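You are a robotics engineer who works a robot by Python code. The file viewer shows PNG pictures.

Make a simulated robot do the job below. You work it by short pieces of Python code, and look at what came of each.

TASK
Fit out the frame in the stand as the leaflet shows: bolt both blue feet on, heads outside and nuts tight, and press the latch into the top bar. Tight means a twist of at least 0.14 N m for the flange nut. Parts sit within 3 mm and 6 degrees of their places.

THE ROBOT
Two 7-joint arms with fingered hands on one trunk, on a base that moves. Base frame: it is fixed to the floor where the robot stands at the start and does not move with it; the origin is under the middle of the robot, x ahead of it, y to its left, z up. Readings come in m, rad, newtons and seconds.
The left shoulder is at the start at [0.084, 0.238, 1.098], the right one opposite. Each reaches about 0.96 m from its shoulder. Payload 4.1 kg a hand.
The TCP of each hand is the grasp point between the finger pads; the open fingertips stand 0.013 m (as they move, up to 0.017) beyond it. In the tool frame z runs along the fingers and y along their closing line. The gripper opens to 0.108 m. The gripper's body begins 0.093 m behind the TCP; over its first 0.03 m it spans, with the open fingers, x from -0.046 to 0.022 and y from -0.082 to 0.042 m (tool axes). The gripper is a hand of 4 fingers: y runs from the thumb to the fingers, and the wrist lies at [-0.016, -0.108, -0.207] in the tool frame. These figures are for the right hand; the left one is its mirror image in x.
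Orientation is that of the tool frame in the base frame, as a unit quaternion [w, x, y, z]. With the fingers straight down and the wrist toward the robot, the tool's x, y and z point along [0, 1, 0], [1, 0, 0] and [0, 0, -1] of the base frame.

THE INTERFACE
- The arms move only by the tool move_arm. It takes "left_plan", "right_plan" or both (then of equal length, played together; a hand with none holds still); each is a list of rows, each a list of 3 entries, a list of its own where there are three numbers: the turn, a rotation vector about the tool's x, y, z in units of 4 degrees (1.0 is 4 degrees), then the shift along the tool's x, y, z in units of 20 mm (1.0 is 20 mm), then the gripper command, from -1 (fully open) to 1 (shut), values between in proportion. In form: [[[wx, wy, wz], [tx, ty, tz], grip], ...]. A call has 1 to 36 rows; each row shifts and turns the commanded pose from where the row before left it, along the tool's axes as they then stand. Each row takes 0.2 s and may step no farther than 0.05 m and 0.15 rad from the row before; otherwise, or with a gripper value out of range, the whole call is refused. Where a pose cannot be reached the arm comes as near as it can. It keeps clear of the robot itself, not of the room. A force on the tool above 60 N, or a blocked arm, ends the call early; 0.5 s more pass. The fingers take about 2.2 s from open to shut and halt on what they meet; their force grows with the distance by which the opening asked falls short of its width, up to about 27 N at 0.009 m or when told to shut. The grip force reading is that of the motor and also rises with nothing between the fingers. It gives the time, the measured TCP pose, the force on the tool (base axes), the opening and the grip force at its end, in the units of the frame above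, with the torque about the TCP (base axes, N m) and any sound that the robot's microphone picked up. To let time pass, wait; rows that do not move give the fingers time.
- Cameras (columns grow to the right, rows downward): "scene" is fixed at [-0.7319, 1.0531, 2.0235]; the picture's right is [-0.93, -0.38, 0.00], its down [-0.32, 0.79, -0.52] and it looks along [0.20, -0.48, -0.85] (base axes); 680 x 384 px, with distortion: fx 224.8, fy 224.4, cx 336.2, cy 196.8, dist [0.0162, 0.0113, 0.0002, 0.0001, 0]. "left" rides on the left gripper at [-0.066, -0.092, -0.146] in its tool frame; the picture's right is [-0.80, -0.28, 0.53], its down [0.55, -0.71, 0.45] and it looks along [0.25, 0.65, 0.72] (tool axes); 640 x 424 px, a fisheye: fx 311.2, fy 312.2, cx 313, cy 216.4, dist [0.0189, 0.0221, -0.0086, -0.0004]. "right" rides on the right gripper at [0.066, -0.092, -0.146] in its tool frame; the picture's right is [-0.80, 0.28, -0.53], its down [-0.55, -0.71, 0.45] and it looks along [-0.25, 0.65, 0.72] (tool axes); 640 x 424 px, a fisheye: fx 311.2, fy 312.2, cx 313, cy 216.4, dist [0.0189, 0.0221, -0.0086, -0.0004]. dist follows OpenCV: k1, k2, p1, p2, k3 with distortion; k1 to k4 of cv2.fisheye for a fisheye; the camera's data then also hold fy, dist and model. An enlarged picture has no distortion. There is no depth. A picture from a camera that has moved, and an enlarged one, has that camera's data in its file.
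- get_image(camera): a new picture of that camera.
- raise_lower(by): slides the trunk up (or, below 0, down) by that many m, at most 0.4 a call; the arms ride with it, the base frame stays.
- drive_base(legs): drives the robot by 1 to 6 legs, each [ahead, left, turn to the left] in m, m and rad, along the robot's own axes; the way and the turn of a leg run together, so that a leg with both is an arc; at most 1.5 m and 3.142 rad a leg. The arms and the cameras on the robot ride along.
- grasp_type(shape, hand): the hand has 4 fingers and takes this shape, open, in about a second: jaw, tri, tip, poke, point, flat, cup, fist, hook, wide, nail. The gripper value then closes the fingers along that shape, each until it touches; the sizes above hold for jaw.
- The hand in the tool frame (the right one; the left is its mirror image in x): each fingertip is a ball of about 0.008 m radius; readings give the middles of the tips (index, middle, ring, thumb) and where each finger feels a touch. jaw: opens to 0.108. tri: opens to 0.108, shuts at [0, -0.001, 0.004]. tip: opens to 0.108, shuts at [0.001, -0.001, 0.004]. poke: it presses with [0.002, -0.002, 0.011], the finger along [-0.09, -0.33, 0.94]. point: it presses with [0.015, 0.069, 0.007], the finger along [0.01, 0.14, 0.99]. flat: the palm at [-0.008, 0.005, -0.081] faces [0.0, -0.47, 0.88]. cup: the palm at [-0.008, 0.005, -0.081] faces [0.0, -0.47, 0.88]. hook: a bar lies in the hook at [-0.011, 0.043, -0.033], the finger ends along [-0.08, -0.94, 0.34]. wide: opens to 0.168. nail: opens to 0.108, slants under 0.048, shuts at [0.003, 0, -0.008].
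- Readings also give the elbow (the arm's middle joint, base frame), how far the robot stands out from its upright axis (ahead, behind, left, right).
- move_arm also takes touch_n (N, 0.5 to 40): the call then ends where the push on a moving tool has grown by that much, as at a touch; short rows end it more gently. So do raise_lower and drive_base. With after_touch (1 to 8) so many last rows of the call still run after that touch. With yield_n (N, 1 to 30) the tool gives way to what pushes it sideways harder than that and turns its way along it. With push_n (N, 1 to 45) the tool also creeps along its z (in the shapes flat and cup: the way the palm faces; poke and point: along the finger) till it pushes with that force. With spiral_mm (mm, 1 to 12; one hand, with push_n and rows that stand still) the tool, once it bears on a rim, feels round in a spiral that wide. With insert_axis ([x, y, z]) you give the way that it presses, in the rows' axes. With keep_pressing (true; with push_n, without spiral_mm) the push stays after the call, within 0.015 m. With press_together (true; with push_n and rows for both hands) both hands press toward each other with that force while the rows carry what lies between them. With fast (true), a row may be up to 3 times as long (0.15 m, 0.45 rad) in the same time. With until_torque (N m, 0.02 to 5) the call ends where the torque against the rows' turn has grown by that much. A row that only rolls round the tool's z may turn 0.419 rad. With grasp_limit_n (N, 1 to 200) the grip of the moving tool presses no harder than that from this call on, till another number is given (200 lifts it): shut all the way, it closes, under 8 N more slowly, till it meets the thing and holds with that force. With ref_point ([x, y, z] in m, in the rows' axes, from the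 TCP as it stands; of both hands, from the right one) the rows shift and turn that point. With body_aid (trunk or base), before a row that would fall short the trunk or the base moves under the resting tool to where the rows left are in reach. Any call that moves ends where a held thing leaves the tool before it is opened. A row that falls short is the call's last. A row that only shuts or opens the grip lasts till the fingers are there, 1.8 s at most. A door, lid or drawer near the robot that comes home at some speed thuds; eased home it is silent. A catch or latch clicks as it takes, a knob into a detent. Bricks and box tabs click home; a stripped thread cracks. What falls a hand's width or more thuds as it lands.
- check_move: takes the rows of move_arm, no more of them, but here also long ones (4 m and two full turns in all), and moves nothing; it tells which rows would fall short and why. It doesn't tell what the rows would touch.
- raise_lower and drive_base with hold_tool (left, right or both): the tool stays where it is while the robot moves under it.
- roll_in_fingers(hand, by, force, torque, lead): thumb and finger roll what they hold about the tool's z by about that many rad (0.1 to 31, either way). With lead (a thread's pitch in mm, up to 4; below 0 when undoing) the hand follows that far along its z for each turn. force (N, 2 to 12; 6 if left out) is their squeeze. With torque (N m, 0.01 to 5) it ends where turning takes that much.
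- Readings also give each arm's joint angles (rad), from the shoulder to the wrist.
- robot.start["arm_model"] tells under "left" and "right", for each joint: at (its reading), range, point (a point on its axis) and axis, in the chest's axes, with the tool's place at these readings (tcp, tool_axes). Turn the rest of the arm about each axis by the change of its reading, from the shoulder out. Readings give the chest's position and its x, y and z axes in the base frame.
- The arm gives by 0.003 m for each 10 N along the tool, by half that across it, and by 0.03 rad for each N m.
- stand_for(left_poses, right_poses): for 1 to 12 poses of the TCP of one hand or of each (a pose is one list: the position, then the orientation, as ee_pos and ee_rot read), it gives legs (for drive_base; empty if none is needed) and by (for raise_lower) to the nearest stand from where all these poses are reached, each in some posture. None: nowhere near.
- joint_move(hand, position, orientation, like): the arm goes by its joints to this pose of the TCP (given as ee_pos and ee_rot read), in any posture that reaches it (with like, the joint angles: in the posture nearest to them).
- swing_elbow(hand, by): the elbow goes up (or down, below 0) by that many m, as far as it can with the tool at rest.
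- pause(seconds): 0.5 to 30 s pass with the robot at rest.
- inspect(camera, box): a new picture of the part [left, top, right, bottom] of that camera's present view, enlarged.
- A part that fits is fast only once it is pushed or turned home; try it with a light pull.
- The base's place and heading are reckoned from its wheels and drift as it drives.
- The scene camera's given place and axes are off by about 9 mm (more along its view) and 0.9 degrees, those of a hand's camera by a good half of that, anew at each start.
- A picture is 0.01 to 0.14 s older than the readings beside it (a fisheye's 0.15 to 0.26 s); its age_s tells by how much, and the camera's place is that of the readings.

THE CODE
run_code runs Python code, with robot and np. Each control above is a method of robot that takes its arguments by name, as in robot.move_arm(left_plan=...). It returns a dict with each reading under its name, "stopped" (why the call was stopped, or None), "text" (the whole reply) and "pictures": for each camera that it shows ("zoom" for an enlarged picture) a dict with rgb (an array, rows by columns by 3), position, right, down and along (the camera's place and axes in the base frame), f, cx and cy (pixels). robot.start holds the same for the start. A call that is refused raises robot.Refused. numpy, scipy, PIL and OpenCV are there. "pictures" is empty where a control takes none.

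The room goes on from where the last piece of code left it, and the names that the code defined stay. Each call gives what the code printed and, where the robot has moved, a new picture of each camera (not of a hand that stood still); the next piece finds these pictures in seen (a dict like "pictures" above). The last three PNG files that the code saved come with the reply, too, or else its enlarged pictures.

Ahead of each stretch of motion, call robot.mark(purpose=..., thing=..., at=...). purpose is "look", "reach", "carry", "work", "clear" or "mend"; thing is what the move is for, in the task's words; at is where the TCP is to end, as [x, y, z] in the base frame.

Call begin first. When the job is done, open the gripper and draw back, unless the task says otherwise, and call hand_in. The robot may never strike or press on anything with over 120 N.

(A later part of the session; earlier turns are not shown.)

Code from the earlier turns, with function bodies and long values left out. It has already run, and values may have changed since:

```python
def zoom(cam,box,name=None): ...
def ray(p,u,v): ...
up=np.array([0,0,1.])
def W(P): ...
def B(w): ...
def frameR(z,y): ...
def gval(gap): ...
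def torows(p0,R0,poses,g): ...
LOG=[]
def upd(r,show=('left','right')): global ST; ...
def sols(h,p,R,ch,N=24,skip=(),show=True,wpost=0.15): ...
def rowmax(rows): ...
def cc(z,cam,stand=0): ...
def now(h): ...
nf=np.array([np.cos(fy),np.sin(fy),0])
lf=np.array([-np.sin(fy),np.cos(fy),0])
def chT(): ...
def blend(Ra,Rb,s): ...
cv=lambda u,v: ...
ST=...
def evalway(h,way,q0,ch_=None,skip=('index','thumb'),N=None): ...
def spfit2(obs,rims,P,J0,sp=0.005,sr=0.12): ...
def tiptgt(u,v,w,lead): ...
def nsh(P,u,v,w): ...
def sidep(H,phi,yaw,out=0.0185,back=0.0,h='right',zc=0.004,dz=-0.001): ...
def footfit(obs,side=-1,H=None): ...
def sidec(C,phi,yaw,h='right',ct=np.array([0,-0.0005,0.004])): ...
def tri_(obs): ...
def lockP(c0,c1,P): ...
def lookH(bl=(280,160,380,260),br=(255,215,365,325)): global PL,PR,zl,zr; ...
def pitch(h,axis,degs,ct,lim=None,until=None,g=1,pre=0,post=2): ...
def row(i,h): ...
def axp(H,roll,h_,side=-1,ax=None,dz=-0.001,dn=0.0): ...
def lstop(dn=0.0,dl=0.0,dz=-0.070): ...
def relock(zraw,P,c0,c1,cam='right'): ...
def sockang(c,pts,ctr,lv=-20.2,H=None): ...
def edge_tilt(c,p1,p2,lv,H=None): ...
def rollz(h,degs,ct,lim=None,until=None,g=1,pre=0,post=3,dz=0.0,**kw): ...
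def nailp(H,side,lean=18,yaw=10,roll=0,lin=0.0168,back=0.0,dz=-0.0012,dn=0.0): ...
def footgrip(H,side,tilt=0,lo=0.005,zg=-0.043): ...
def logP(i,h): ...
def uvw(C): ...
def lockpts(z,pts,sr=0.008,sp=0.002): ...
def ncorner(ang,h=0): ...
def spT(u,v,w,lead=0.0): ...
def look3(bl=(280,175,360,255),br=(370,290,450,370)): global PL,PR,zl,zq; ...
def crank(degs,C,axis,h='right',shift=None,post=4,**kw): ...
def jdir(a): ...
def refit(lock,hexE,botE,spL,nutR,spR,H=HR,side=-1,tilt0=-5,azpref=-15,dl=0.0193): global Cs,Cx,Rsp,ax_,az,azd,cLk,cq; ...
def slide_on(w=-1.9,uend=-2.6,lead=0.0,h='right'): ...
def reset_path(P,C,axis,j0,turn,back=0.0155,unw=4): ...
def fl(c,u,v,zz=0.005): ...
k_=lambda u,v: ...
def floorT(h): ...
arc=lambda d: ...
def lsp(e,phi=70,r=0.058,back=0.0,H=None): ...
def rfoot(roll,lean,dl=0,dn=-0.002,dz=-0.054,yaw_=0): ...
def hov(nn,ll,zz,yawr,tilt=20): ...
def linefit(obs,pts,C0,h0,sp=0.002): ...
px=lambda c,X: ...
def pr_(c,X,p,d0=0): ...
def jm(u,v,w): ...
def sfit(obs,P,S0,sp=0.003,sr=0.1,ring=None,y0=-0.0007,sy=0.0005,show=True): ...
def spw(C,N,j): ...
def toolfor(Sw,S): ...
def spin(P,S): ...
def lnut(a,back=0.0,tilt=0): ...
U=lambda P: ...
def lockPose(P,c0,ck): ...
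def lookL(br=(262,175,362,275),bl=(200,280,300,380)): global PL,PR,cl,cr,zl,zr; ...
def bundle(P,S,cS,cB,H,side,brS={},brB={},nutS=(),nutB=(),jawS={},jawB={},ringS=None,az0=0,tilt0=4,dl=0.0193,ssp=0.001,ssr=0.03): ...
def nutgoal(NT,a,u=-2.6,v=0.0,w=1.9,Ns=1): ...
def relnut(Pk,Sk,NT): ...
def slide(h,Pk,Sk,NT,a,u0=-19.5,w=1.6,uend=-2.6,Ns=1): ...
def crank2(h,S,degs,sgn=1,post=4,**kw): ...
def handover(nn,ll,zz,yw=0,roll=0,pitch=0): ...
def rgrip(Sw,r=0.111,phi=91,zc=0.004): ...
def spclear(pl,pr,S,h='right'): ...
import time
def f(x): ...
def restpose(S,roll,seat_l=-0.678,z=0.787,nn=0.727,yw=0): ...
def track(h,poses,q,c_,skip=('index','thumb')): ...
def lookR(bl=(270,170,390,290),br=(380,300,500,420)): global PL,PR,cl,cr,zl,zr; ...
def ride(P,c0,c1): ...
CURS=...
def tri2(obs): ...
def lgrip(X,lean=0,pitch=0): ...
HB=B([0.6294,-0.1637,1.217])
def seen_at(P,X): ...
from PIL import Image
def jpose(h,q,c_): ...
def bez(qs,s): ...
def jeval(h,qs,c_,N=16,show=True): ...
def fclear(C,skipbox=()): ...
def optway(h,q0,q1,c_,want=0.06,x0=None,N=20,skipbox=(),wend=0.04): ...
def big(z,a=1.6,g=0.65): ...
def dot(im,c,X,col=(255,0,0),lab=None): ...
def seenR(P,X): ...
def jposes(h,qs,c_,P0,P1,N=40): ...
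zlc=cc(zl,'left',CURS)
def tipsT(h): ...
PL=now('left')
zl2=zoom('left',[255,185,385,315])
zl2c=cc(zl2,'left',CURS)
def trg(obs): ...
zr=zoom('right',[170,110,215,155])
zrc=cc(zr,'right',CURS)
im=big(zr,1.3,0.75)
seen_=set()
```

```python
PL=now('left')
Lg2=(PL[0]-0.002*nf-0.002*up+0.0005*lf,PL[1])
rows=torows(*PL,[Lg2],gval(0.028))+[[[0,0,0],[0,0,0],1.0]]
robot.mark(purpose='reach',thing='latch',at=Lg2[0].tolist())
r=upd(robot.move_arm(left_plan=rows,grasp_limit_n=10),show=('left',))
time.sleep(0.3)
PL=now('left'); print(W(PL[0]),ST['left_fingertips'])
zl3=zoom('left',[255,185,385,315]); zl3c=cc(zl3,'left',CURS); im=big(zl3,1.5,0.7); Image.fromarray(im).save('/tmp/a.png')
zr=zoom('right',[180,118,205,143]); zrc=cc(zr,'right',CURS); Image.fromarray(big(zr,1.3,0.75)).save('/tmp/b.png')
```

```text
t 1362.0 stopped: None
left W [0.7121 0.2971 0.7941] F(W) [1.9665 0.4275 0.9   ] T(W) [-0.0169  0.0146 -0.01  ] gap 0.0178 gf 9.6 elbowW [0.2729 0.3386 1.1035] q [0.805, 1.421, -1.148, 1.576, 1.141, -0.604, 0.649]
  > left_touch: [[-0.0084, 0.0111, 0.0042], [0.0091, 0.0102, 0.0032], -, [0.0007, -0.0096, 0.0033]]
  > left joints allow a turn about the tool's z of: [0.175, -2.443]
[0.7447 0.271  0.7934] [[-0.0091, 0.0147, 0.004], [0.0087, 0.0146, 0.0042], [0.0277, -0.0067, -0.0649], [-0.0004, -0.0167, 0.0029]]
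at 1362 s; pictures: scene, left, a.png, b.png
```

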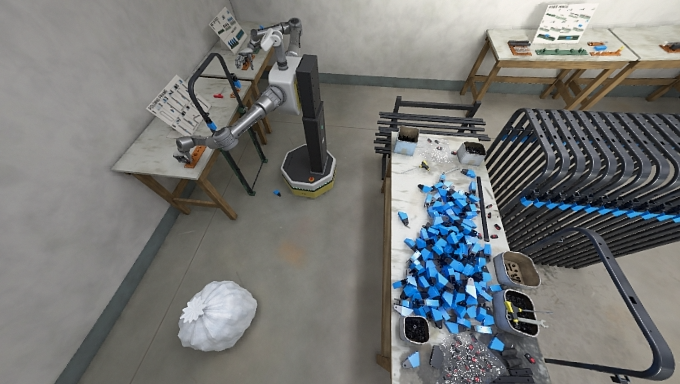

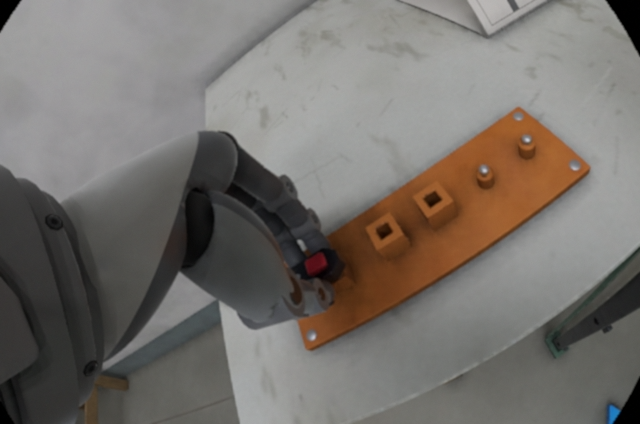

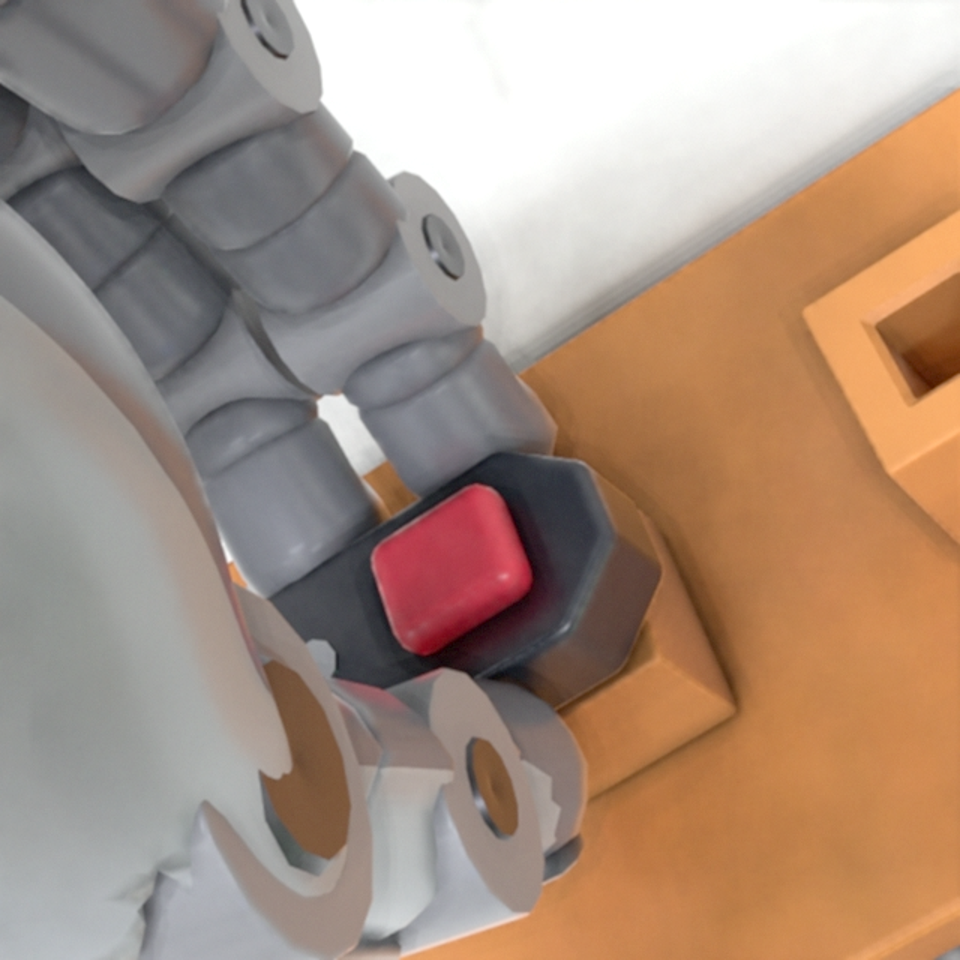

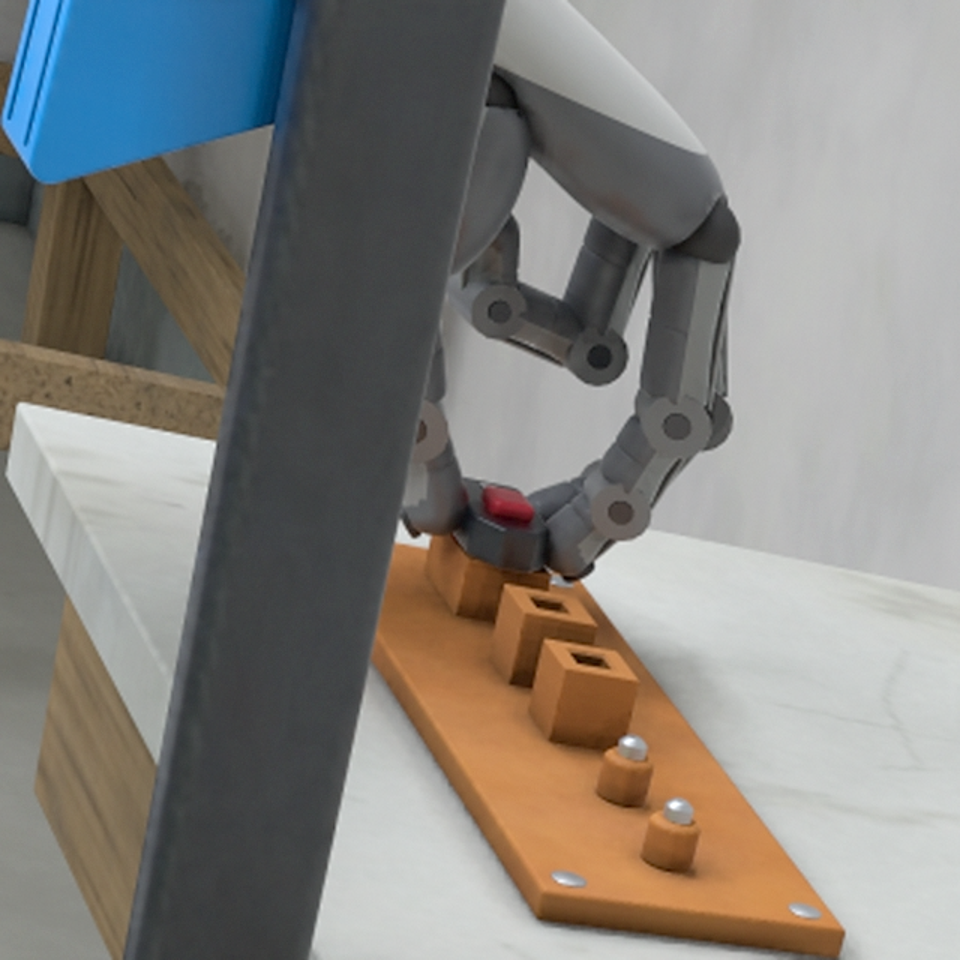

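```python
ch=chT(); qL=np.array(ST['left_joint angles']); print(ST['trunk travel left (down, up)'])
Pin=(HB+np.array([0,0,0.012])+0.0015*lf,PL[1])
for dz in (0.15,0.19,0.24,0.28,0.31):
    c2=(ch[0]+dz*up,ch[1]); print(dz)
    for hh in (0.0,0.04): sols('left',Pin[0]+hh*up,Pin[1],c2,N=12,skip=('index','thumb','fist'))
```

```text
[-0.624, 0.316]
0.15
    [ 1.76  1.09 -1.26  1.88 -1.78  1.45 -1.89] m 0.55 elbow [0.44 0.18 1.43] (np.float64(0.057), 'palm', 'top')
    [ 1.44  1.   -0.96  2.26  1.19 -1.75  1.53] m 0.25 elbow [0.47 0.18 1.33] (np.float64(0.057), 'palm', 'top')
    [ 1.75  1.08 -1.15  1.83 -1.76  1.55 -1.96] m 0.46 elbow [0.44 0.17 1.43] (np.float64(0.097), 'palm', 'top')
    [ 1.53  1.01 -0.94  2.22  1.28 -1.76  1.51] m 0.24 elbow [0.46 0.17 1.36] (np.float64(0.097), 'palm', 'top')
0.19
    [ 1.74  1.09 -1.33  1.93 -1.84  1.39 -1.83] m 0.59 elbow [0.44 0.18 1.46] (np.float64(0.057), 'palm', 'top')
    [ 1.37  0.99 -1.    2.3   1.09 -1.73  1.56] m 0.22 elbow [0.47 0.18 1.35] (np.float64(0.057), 'palm', 'top')
    [ 1.7   1.08 -1.18  1.88 -1.81  1.5  -1.9 ] m 0.51 elbow [0.45 0.18 1.45] (np.float64(0.097), 'palm', 'top')
    [ 1.55  1.06 -1.09  2.27  1.22 -1.64  1.57] m 0.24 elbow [0.46 0.19 1.41] (np.float64(0.097), 'palm', 'top')
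0.24
    [ 1.55  1.04 -1.22  1.97 -1.97  1.44 -1.8 ] m 0.55 elbow [0.46 0.18 1.46] (np.float64(0.057), 'palm', 'top')
    [ 1.13  0.85 -0.86  2.3   0.89 -1.86  1.47] m 0.15 elbow [0.47 0.17 1.3 ] (np.float64(0.057), 'palm', 'top')
    [ 1.29  0.94 -0.93  2.3   1.04 -1.78  1.53] m 0.22 elbow [0.47 0.18 1.37] (np.float64(0.097), 'palm', 'top')
0.28
    [ 1.45  1.01 -1.19  1.99 -2.07  1.44 -1.78] m 0.53 elbow [0.46 0.18 1.46] (np.float64(0.057), 'palm', 'top')
    [ 1.15  0.91 -1.04  2.31  0.84 -1.71  1.55] m 0.20 elbow [0.46 0.18 1.36] (np.float64(0.057), 'palm', 'top')
    [ 1.6   1.05 -1.28  1.97 -1.96  1.4  -1.78] m 0.55 elbow [0.46 0.18 1.51] (np.float64(0.097), 'palm', 'top')
    [ 1.16  0.88 -0.91  2.31  0.91 -1.81  1.5 ] m 0.19 elbow [0.47 0.17 1.36] (np.float64(0.097), 'palm', 'top')
0.31
    [ 1.65  1.02 -1.53  1.99 -2.05  1.24 -1.63] m 0.53 elbow [0.46 0.16 1.54] (np.float64(0.057), 'palm', 'top')
    [ 1.08  0.89 -1.05  2.3   0.75 -1.7   1.53] m 0.21 elbow [0.46 0.18 1.36] (np.float64(0.057), 'palm', 'top')
    [ 1.74  1.05 -1.54  1.98 -1.96  1.24 -1.68] m 0.54 elbow [0.45 0.17 1.57] (np.float64(0.097), 'palm', 'top')
    [ 1.17  0.92 -1.03  2.31  0.87 -1.72  1.55] m 0.20 elbow [0.46 0.18 1.39] (np.float64(0.097), 'palm', 'top')
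at 1362 s; pictures: none, as the robot has not moved
```

```python
robot.mark(purpose='carry',thing='latch',at=(Pin[0]+0.025*up).tolist())
r=upd(robot.raise_lower(by=0.19))
time.sleep(0.3)
PL=now('left'); PR=now('right'); print(W(PL[0]),ST['left_fingertips'])
zl4=zoom('left',[255,185,385,315]); zl4c=cc(zl4,'left',CURS); im=big(zl4,1.5,0.7); Image.fromarray(im).save('/tmp/a.png')
zr4=zoom('right',[172,112,212,152]); zr4c=cc(zr4,'right',CURS); Image.fromarray(big(zr4,1.3,0.75)).save('/tmp/b.png')
print(seenR(PR,HB))
uv=seenR(PR,HB)[0]; zh=zoom('right',[uv[0]-25,uv[1]-25,uv[0]+25,uv[1]+25]); Image.fromarray(big(zh,1.5,0.7)).save('/tmp/c.png')
```

```text
t 1365.0 stopped: None
left W [0.7133 0.2979 0.9837] F(W) [ 0.4123 -0.0019  0.3   ] T(W) [ 0.0169 -0.0146  0.03  ] gap 0.0163 gf 9.8 elbowW [0.2745 0.3368 1.299 ] q [0.834, 1.433, -1.189, 1.585, 1.136, -0.599, 0.667]
right W [ 0.5359 -0.5691  1.1896] F(W) [ 0.0209 -0.7277  0.    ] T(W) [0.0049 0.0194 0.02  ] gap 0.1047 gf 0.1 elbowW [ 0.1449 -0.8658  1.382 ] q [0.529, 1.742, -0.466, 2.086, 2.621, -0.642, -0.723]
  > left_touch: [[-0.0089, 0.0102, 0.0038], [0.009, 0.0091, 0.0034], -, [0.0002, -0.0103, 0.0031]]
[0.7459 0.2711 0.9837] [[-0.0091, 0.0147, 0.004], [0.0087, 0.0153, 0.0048], [0.028, -0.0049, -0.0713], [-0.0004, -0.0167, 0.0029]]
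(array([225.3118,  88.5141]), np.float64(0.5679983683390574), array([ 0.5765, -0.56  ,  1.2928]))
at 1365 s; pictures: scene, right, left, a.png, b.png, c.png
```

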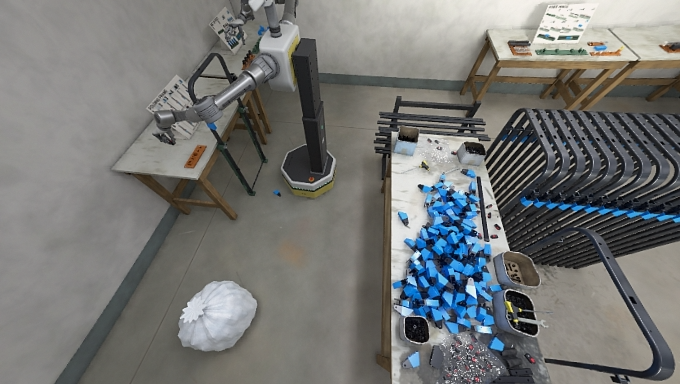

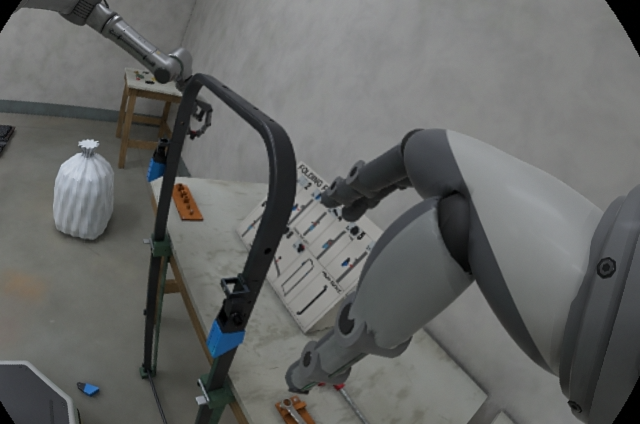

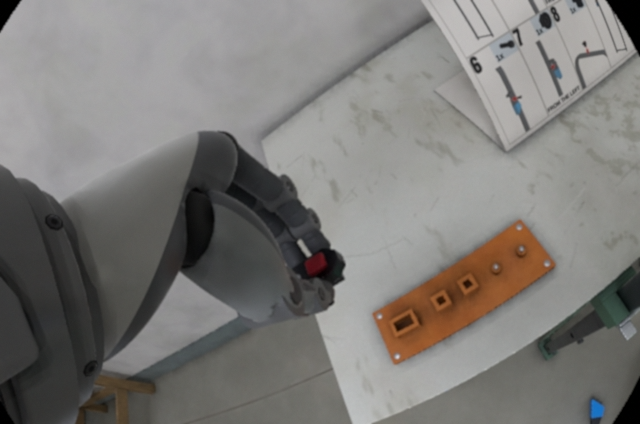

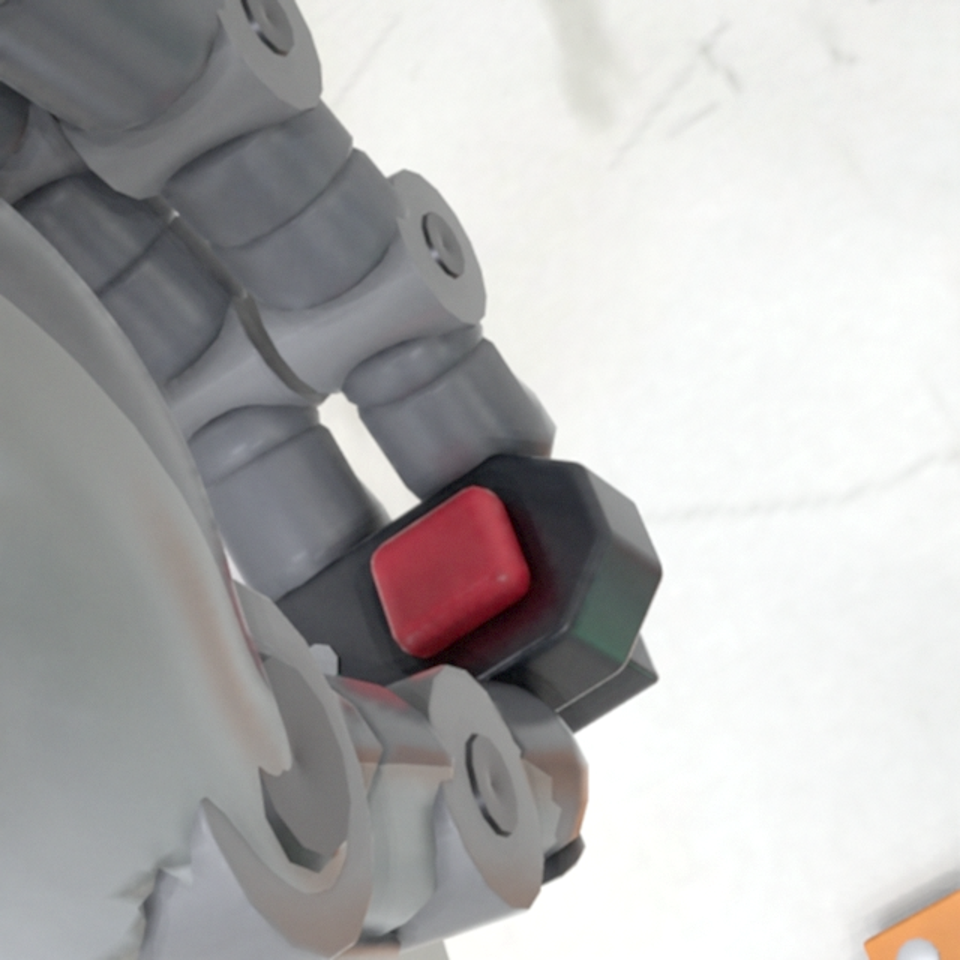

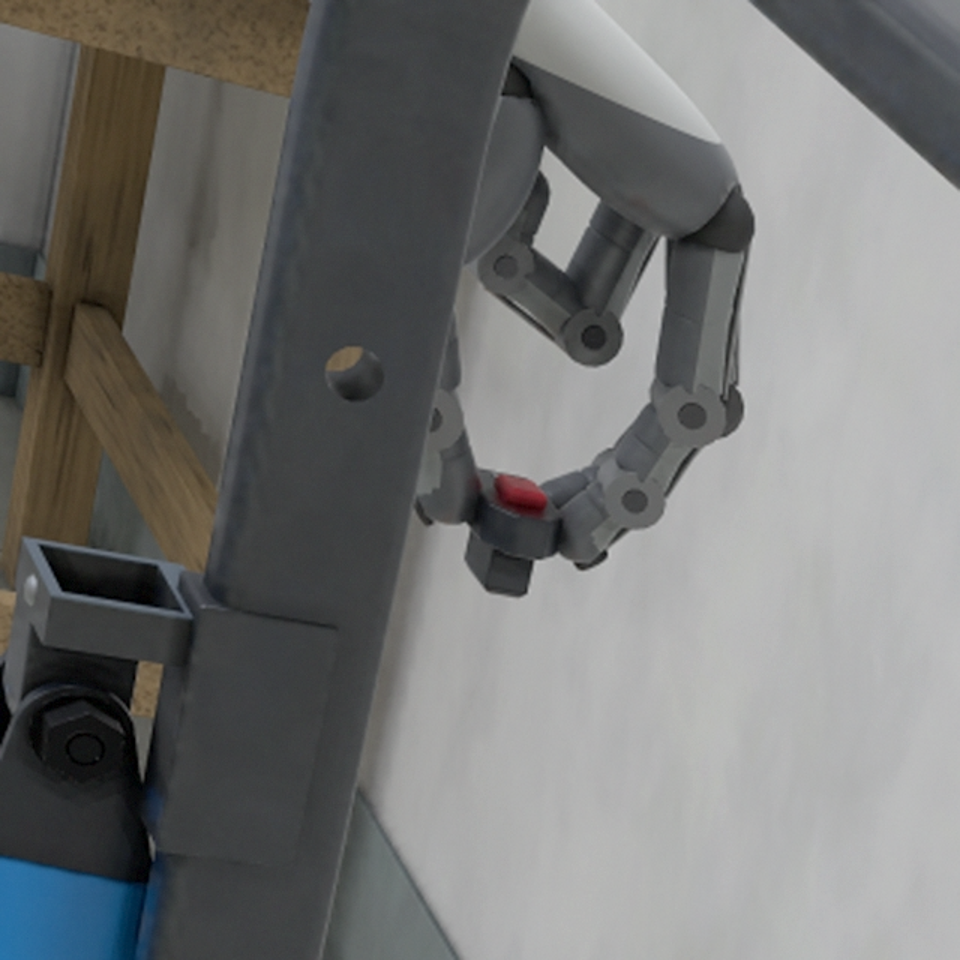

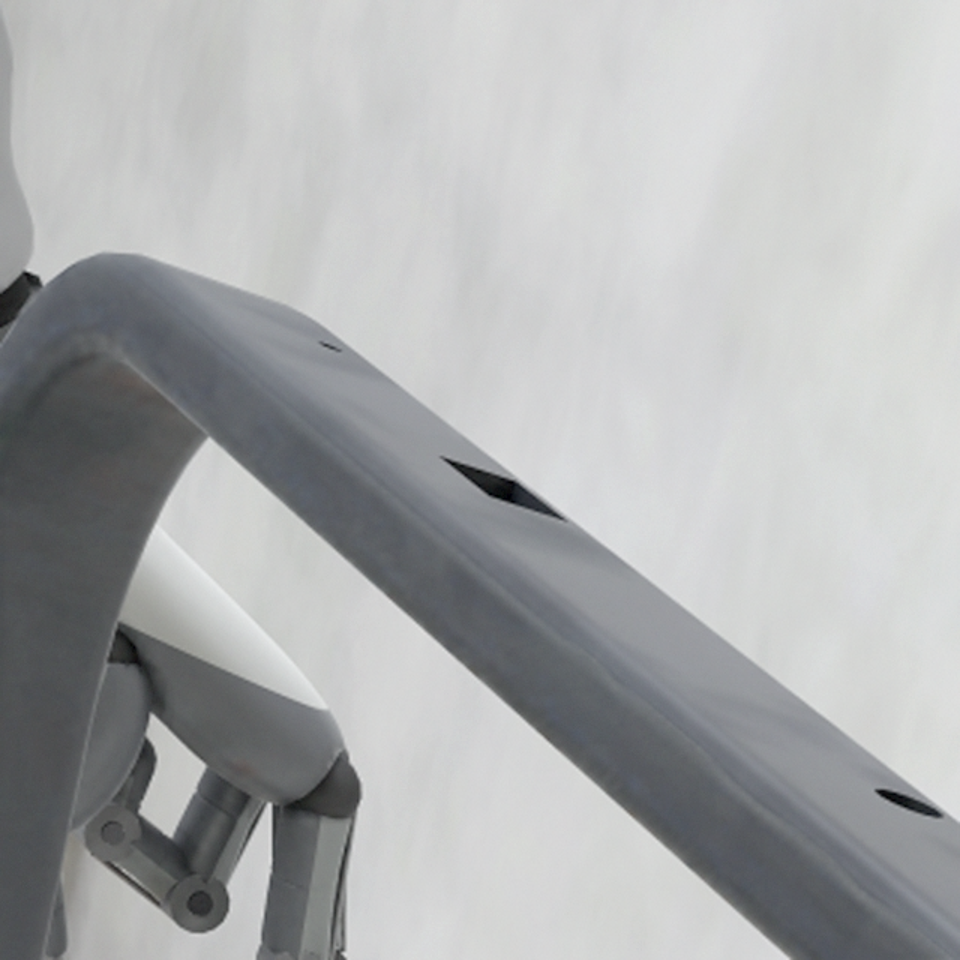

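```python
za=zoom('left',[545,0,615,80]); Image.fromarray(big(za,1.4,0.8)).save('/tmp/a.png')
zb=zoom('right',[285,275,340,330]); Image.fromarray(big(zb,1.5,0.7)).save('/tmp/b.png')
zb=zoom('right',[260,230,330,305]); Image.fromarray(big(zb,1.5,0.7)).save('/tmp/c.png')
```

```text
at 1365 s; pictures: a.png, b.png, c.png
```

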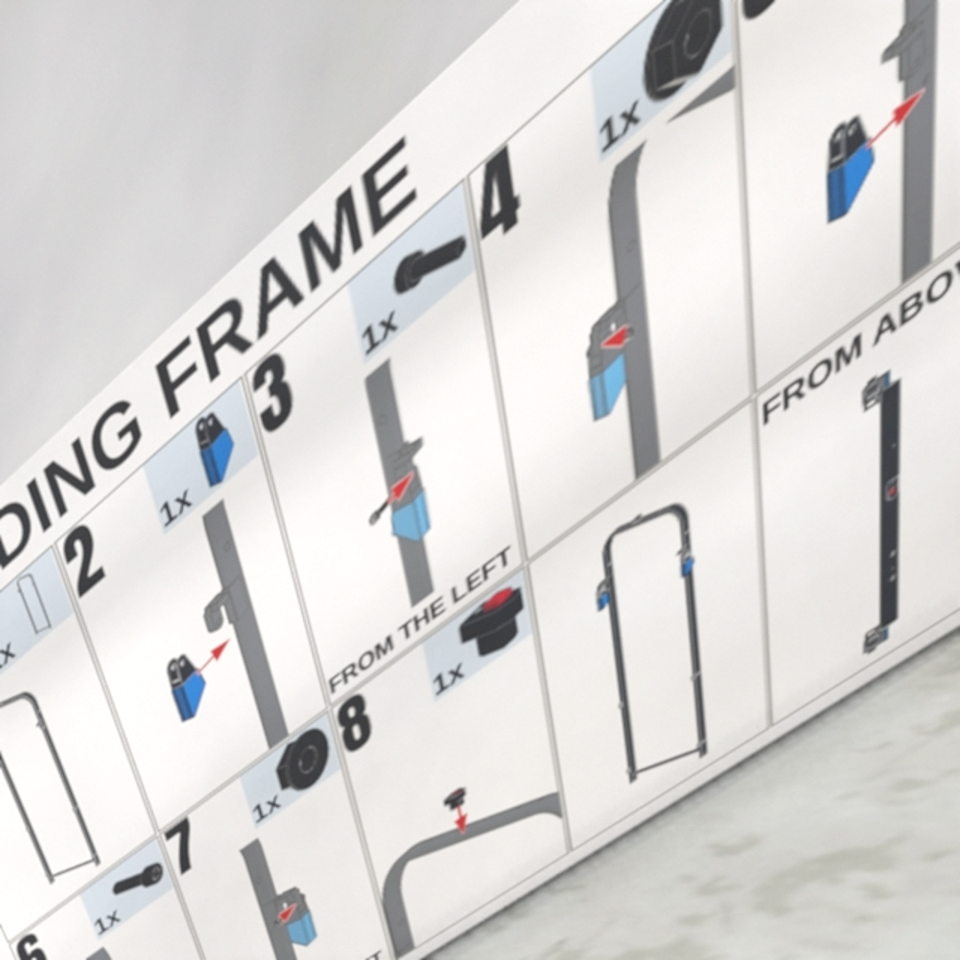

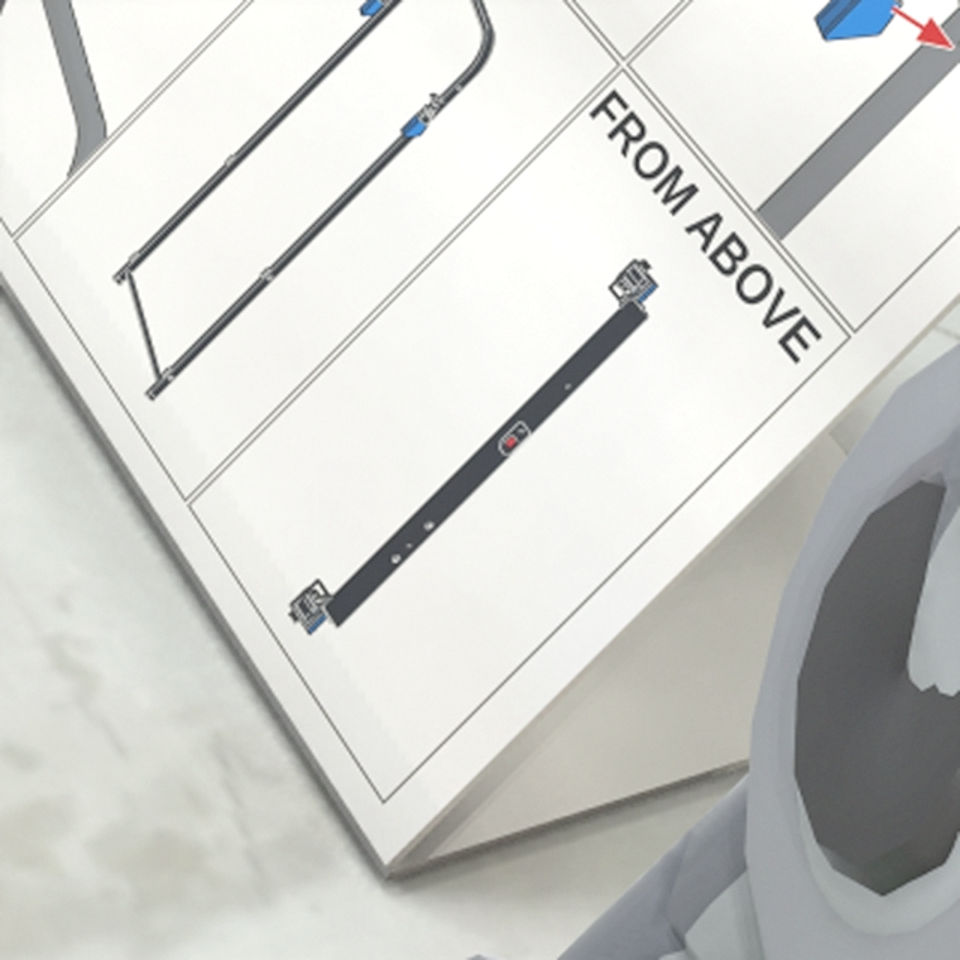

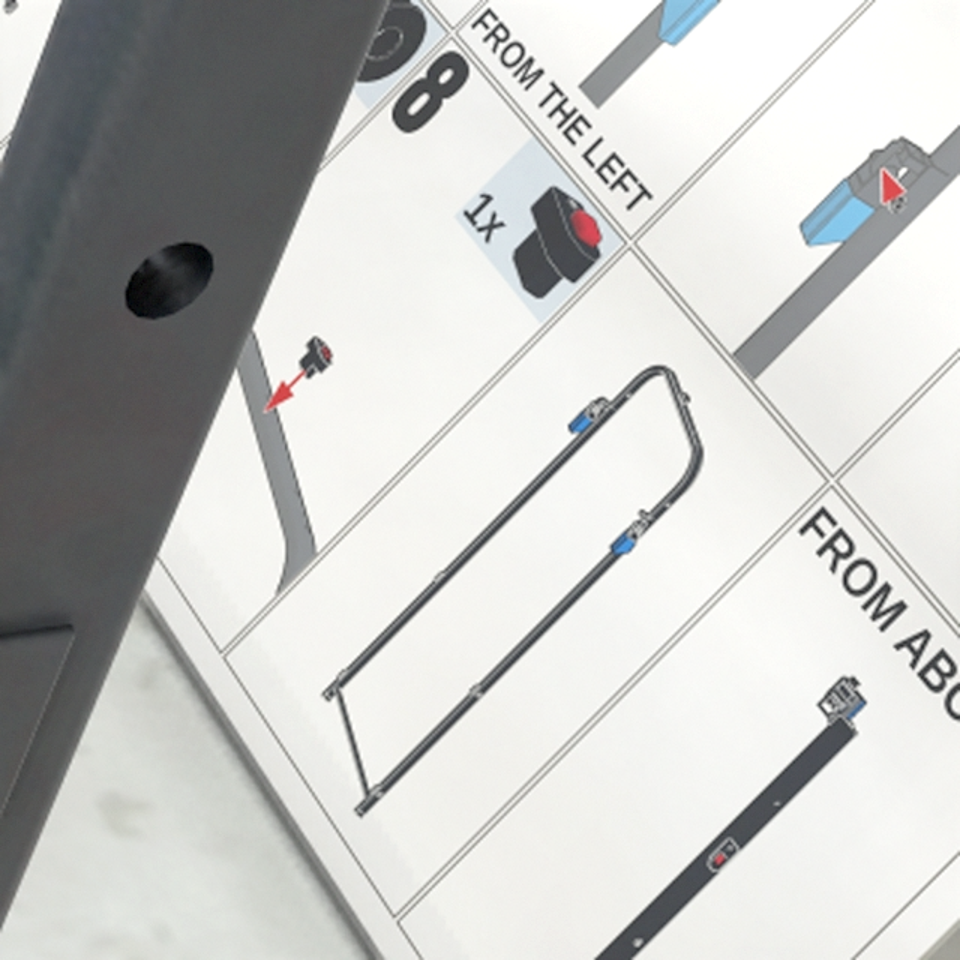

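```python
def inT(zc_,P,p,axis,val):
    o,d=ray(zc_,*cv(*p)); o=P[1].T@(o-P[0]); d=P[1].T@d; return ((o+d*(val-o[axis])/d[axis])*1000).round(1)
print('stem corner',inT(zl4c,PL,(658,678),1,-0.0055),'stem edge',inT(zl4c,PL,(578,731),1,-0.0055))
print('near top sh',inT(zl4c,PL,(568,634),1,-0.0101),'near bottom sh',inT(zl4c,PL,(624,668),1,-0.0101),'far top sh',inT(zl4c,PL,(497,455),1,0.0095),'far back',inT(zl4c,PL,(275,600),1,0.0095))
zhc=cc(zh,'right',CURS)
for p in ((442,456),(514,481),(569,521),(497,497)):
    o,d=ray(zhc,*cv(*p)); print(W(o+d*(1.2175-o[2])/d[2]),W(o+d*(-0.1637-W(o)[1])/W(d)[1]))
print(px(zhc,HB))
ch=chT(); qL=np.array(ST['left_joint angles'])
Rin=frameR(-up,nf)
Pov=(HB+0.0016*lf+0.0003*nf+(0.020+0.012)*up,Rin); print(W(Pov[0]))
cps=[PL[0],B([0.70,0.24,1.25]),B([0.63,0.10,1.36]),Pov[0]+0.07*up+0.02*lf,Pov[0]]
way=[(bez(cps,s),blend(PL[1],Rin,s)) for s in np.linspace(0,1,30)]
ps=evalway('left',way,qL,ch,skip=())
for p,R in ps: print(W(p).round(3),end=' ')
rows=torows(*PL,ps,1.0); print(rowmax(rows)); print(robot.check_move(left_plan=rows)['text'])
```

```text
stem corner [-11.8  -5.5  20.7] stem edge [-2.5 -5.5 21.4]
near top sh [-13.2 -10.1  -1.7] near bottom sh [-13.4 -10.1   7.7] far top sh [-12.9   9.5  -0.9] far back [12.2  9.5 -0.7]
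[ 0.6151 -0.1731  1.2175] [ 0.6188 -0.1637  1.2161]
[ 0.6248 -0.1745  1.2175] [ 0.6293 -0.1637  1.2159]
[ 0.6256 -0.1928  1.2175] [ 0.6382 -0.1637  1.2131]
[ 0.6159 -0.192   1.2175] [ 0.6275 -0.1637  1.2132]
[[517. 473.]]
[ 0.6297 -0.1621  1.249 ]
left 20 err 0.000 margin 0.23 [ 1.41  1.   -0.98  2.28  1.15 -1.74  1.55] clear (np.float64(0.039), 'index', 'top') 19 qend [ 1.41  1.   -0.98  2.28  1.15 -1.74  1.55] elbow [0.47 0.18 1.36]
[0.742 0.268 1.005] [0.736 0.263 1.034] [0.729 0.255 1.067] [0.722 0.246 1.099] [0.714 0.234 1.13 ] [0.706 0.219 1.16 ] [0.697 0.202 1.188] [0.688 0.182 1.215] [0.68  0.158 1.238] [0.671 0.132 1.259] [0.663 0.104 1.276] [0.656 0.073 1.289] [0.649 0.041 1.298] [0.644 0.007 1.304] [ 0.639 -0.027  1.305] [ 0.635 -0.061  1.303] [ 0.633 -0.094  1.295] [ 0.631 -0.125  1.282] [ 0.63  -0.149  1.265] [ 0.63  -0.162  1.249] (np.float64(0.0006125921964990481), np.float64(0.034387577183546195))
every row is in reach
left fingertips at the last pose, as now bent (base frame): [[0.637, 0.013, 1.247], [0.633, 0.03, 1.246], [0.608, 0.043, 1.321], [0.605, 0.013, 1.247]]
at 1365 s; pictures: scene
```

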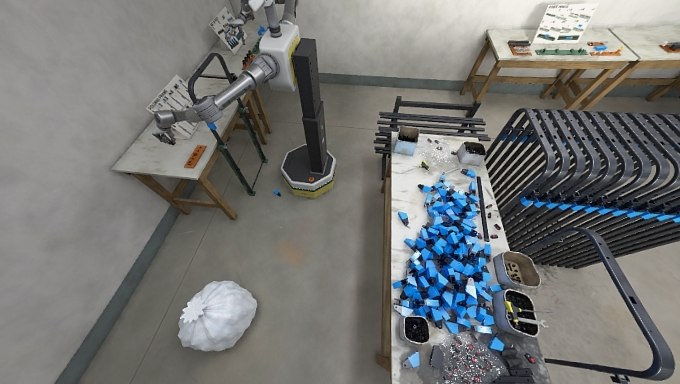

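```python
robot.mark(purpose='carry',thing='latch',at=Pov[0].tolist())
r=upd(robot.move_arm(left_plan=rows),show=('left',))
time.sleep(0.3)
PL=now('left'); PR=now('right'); print(W(PL[0]),W(PL[1][:,2]),W(PL[1][:,1]),ST['left_fingertips'])
zl5=zoom('left',[275,225,385,335]); zl5c=cc(zl5,'left',CURS); Image.fromarray(big(zl5,1.8,0.65)).save('/tmp/a.png')
zr5=zoom('right',[205,60,245,100]); zr5c=cc(zr5,'right',CURS); Image.fromarray(big(zr5,1.6,0.7)).save('/tmp/b.png')
```

```text
t 1370.2 stopped: None
left W [ 0.6069 -0.1372  1.2525] F(W) [-0.3097  1.2141  0.5   ] T(W) [-0.0049 -0.0194 -0.02  ] gap 0.0165 gf 9.8 elbowW [0.4251 0.2102 1.3929] q [1.506, 1.066, -1.086, 2.32, 1.185, -1.644, 1.593]
  > left_touch: [[-0.0086, 0.0103, 0.0042], [0.0083, 0.0102, 0.0038], -, [-0.0003, -0.0099, 0.003]]
  > left joints allow a turn about the tool's z of: [4.363, -2.269]
[ 0.6249 -0.1599  1.2512] [ 0.0025 -0.0037 -1.    ] [ 0.9999 -0.0115  0.0025] [[-0.0091, 0.0147, 0.004], [0.0089, 0.015, 0.0036], [0.028, -0.0049, -0.0713], [-0.0004, -0.0167, 0.0029]]
at 1370 s; pictures: scene, left, a.png, b.png
```

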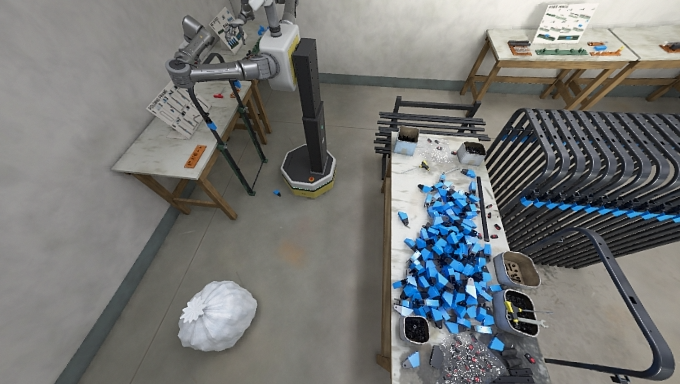

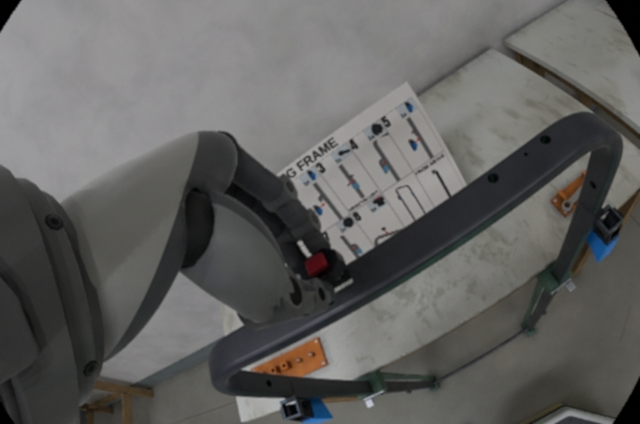

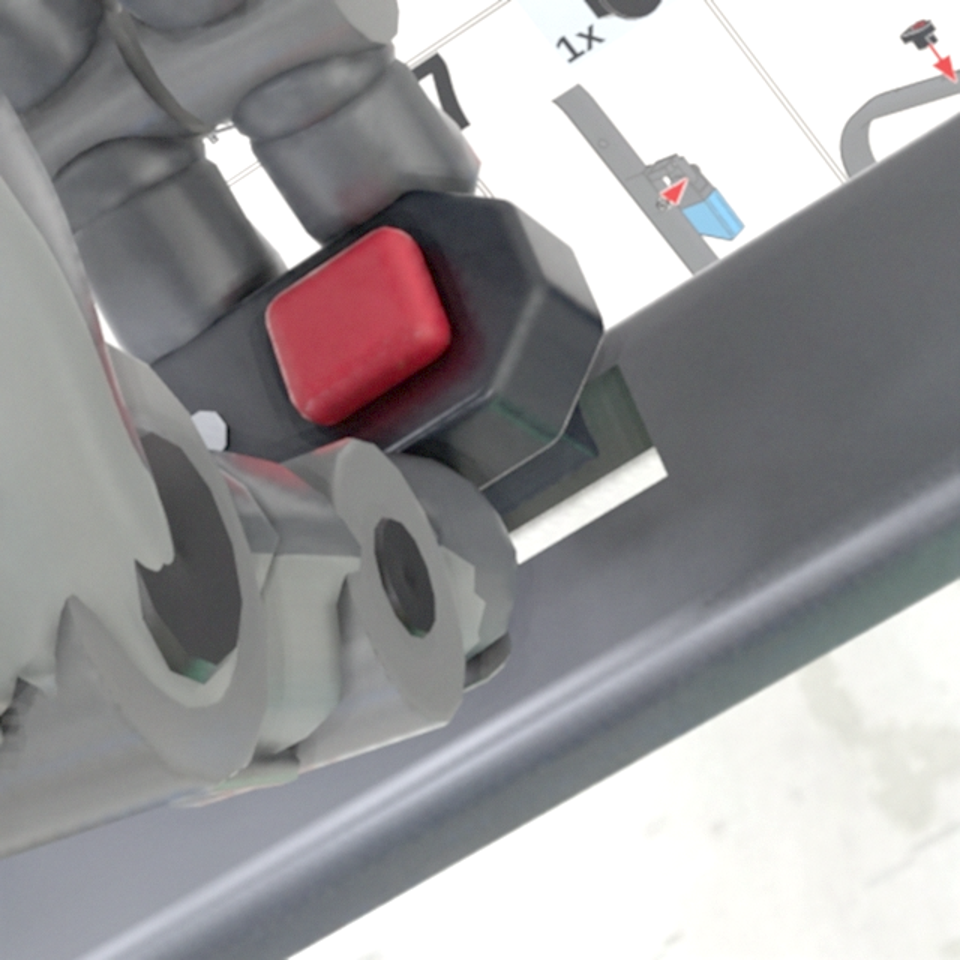

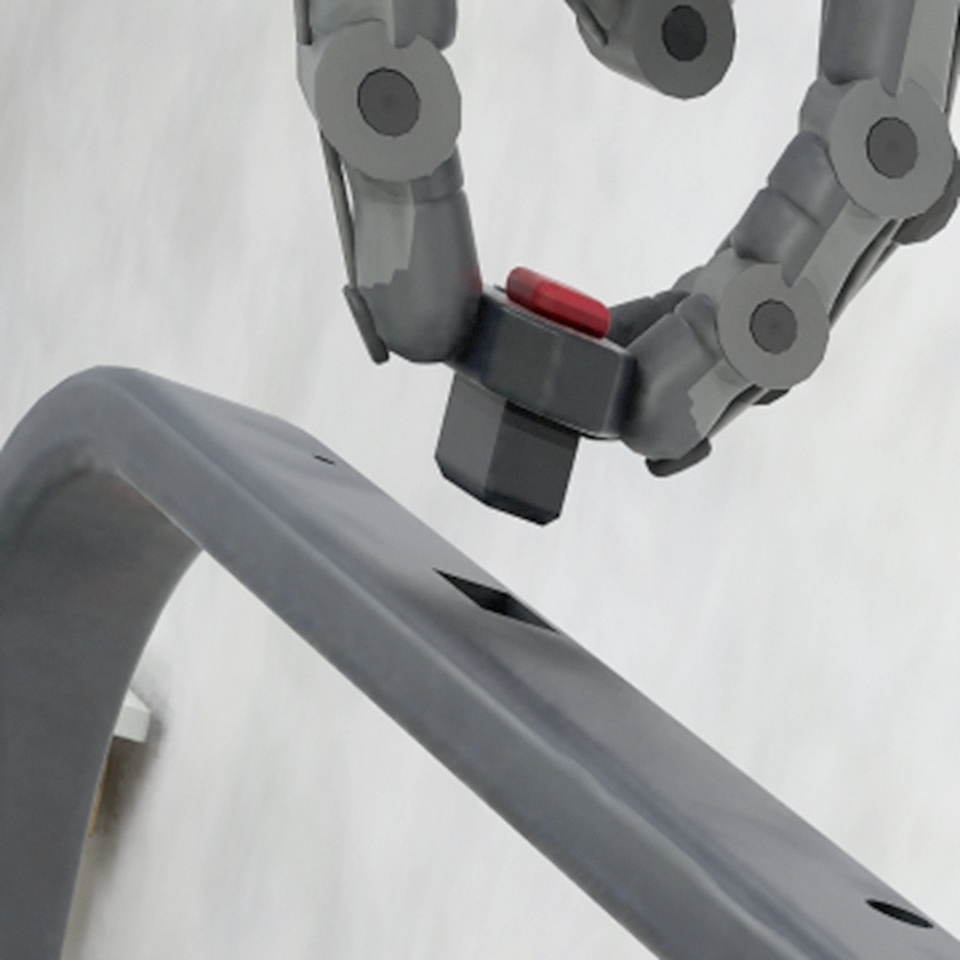

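```python
h1,e1=trg([(zl5c,(668,475)),(zr5c,(487,609))]); h2,e2=trg([(zl5c,(618,366)),(zr5c,(559,632))]); s1,e3=trg([(zl5c,(599,453)),(zr5c,(481,487))])
t1,e4=trg([(zl5c,(559,441)),(zr5c,(491,390))])
print(W(h1),e1,W(h2),e2,W(s1),e3,W(t1),e4)
def onplane(z,p,X,nrm):
    o,d=ray(z,*cv(*p)); return o+d*((X-o)@nrm)/(d@nrm)
def rel(X,O): return (np.array([(X-O)@nf,(X-O)@lf,(X-O)@up])*1000).round(1)
print('hole -l far',rel(onplane(zr5c,(559,632),h1,lf),h1),'hole +l near',rel(onplane(zr5c,(434,569),h1,nf),h1))
print('stem -l near low',rel(s1,h1))
for nm,p,nr in (('-l near top',(505,402),lf),('-l far top',(580,433),lf),('-l far low',(558,516),lf),('-l far bottom',(544,526),lf),('+l near top',(456,373),nf),('+l near low',(436,460),nf)):
    print(nm,rel(onplane(zr5c,p,s1,nr),h1))
# directions seen by the left camera
a=onplane(zl5c,(668,475),h1,up); b=onplane(zl5c,(519,562),h1,up); print('slot edge',rel(b,a))
a=onplane(zl5c,(559,441),s1+0.012*up,up); b=onplane(zl5c,(479,490),s1+0.012*up,up); print('head bottom edge',rel(b,a))
a=onplane(zl5c,(400,197),s1+0.021*up,up); b=onplane(zl5c,(152,363),s1+0.021*up,up); print('head far edge',rel(b,a))
a=onplane(zl5c,(606,331),h1,up); b=onplane(zl5c,(958,114),h1,up); print('bar far edge',rel(b,a))
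I=big(zr5,1.8,0.6); Image.fromarray(I).crop((400,340,700,640)).resize((900,900),Image.BICUBIC).save('/tmp/b.png')
I=big(zl5,3.5,0.6); Image.fromarray(I).crop((440,300,740,600)).resize((900,900),Image.BICUBIC).save('/tmp/a.png')
```

```text
[ 0.622  -0.1717  1.215 ] [0.49, 0.49] [ 0.6329 -0.1716  1.2151] [0.16, 0.16] [ 0.6181 -0.1714  1.2299] [0.18, 0.18] [ 0.6151 -0.1727  1.2417] [0.65, 0.65]
hole -l far [10.9  0.   0.2] hole +l near [ 0.  20.   0.1]
stem -l near low [-3.9  0.3 14.9]
-l near top [-3.6  0.3 26. ]
-l far top [ 7.1  0.3 25.6]
-l far low [ 7.   0.3 14.6]
-l far bottom [ 5.5  0.3 12.7]
+l near top [-3.9 18.3 25.6]
+l near low [-3.9 18.2 14.1]
slot edge [ 0.2 15.1  0. ]
head bottom edge [-0.   7.2  0. ]
head far edge [-0.4 24.3  0. ]
bar far edge [ -0.1 -35.6   0. ]
at 1370 s; pictures: b.png, a.png
```

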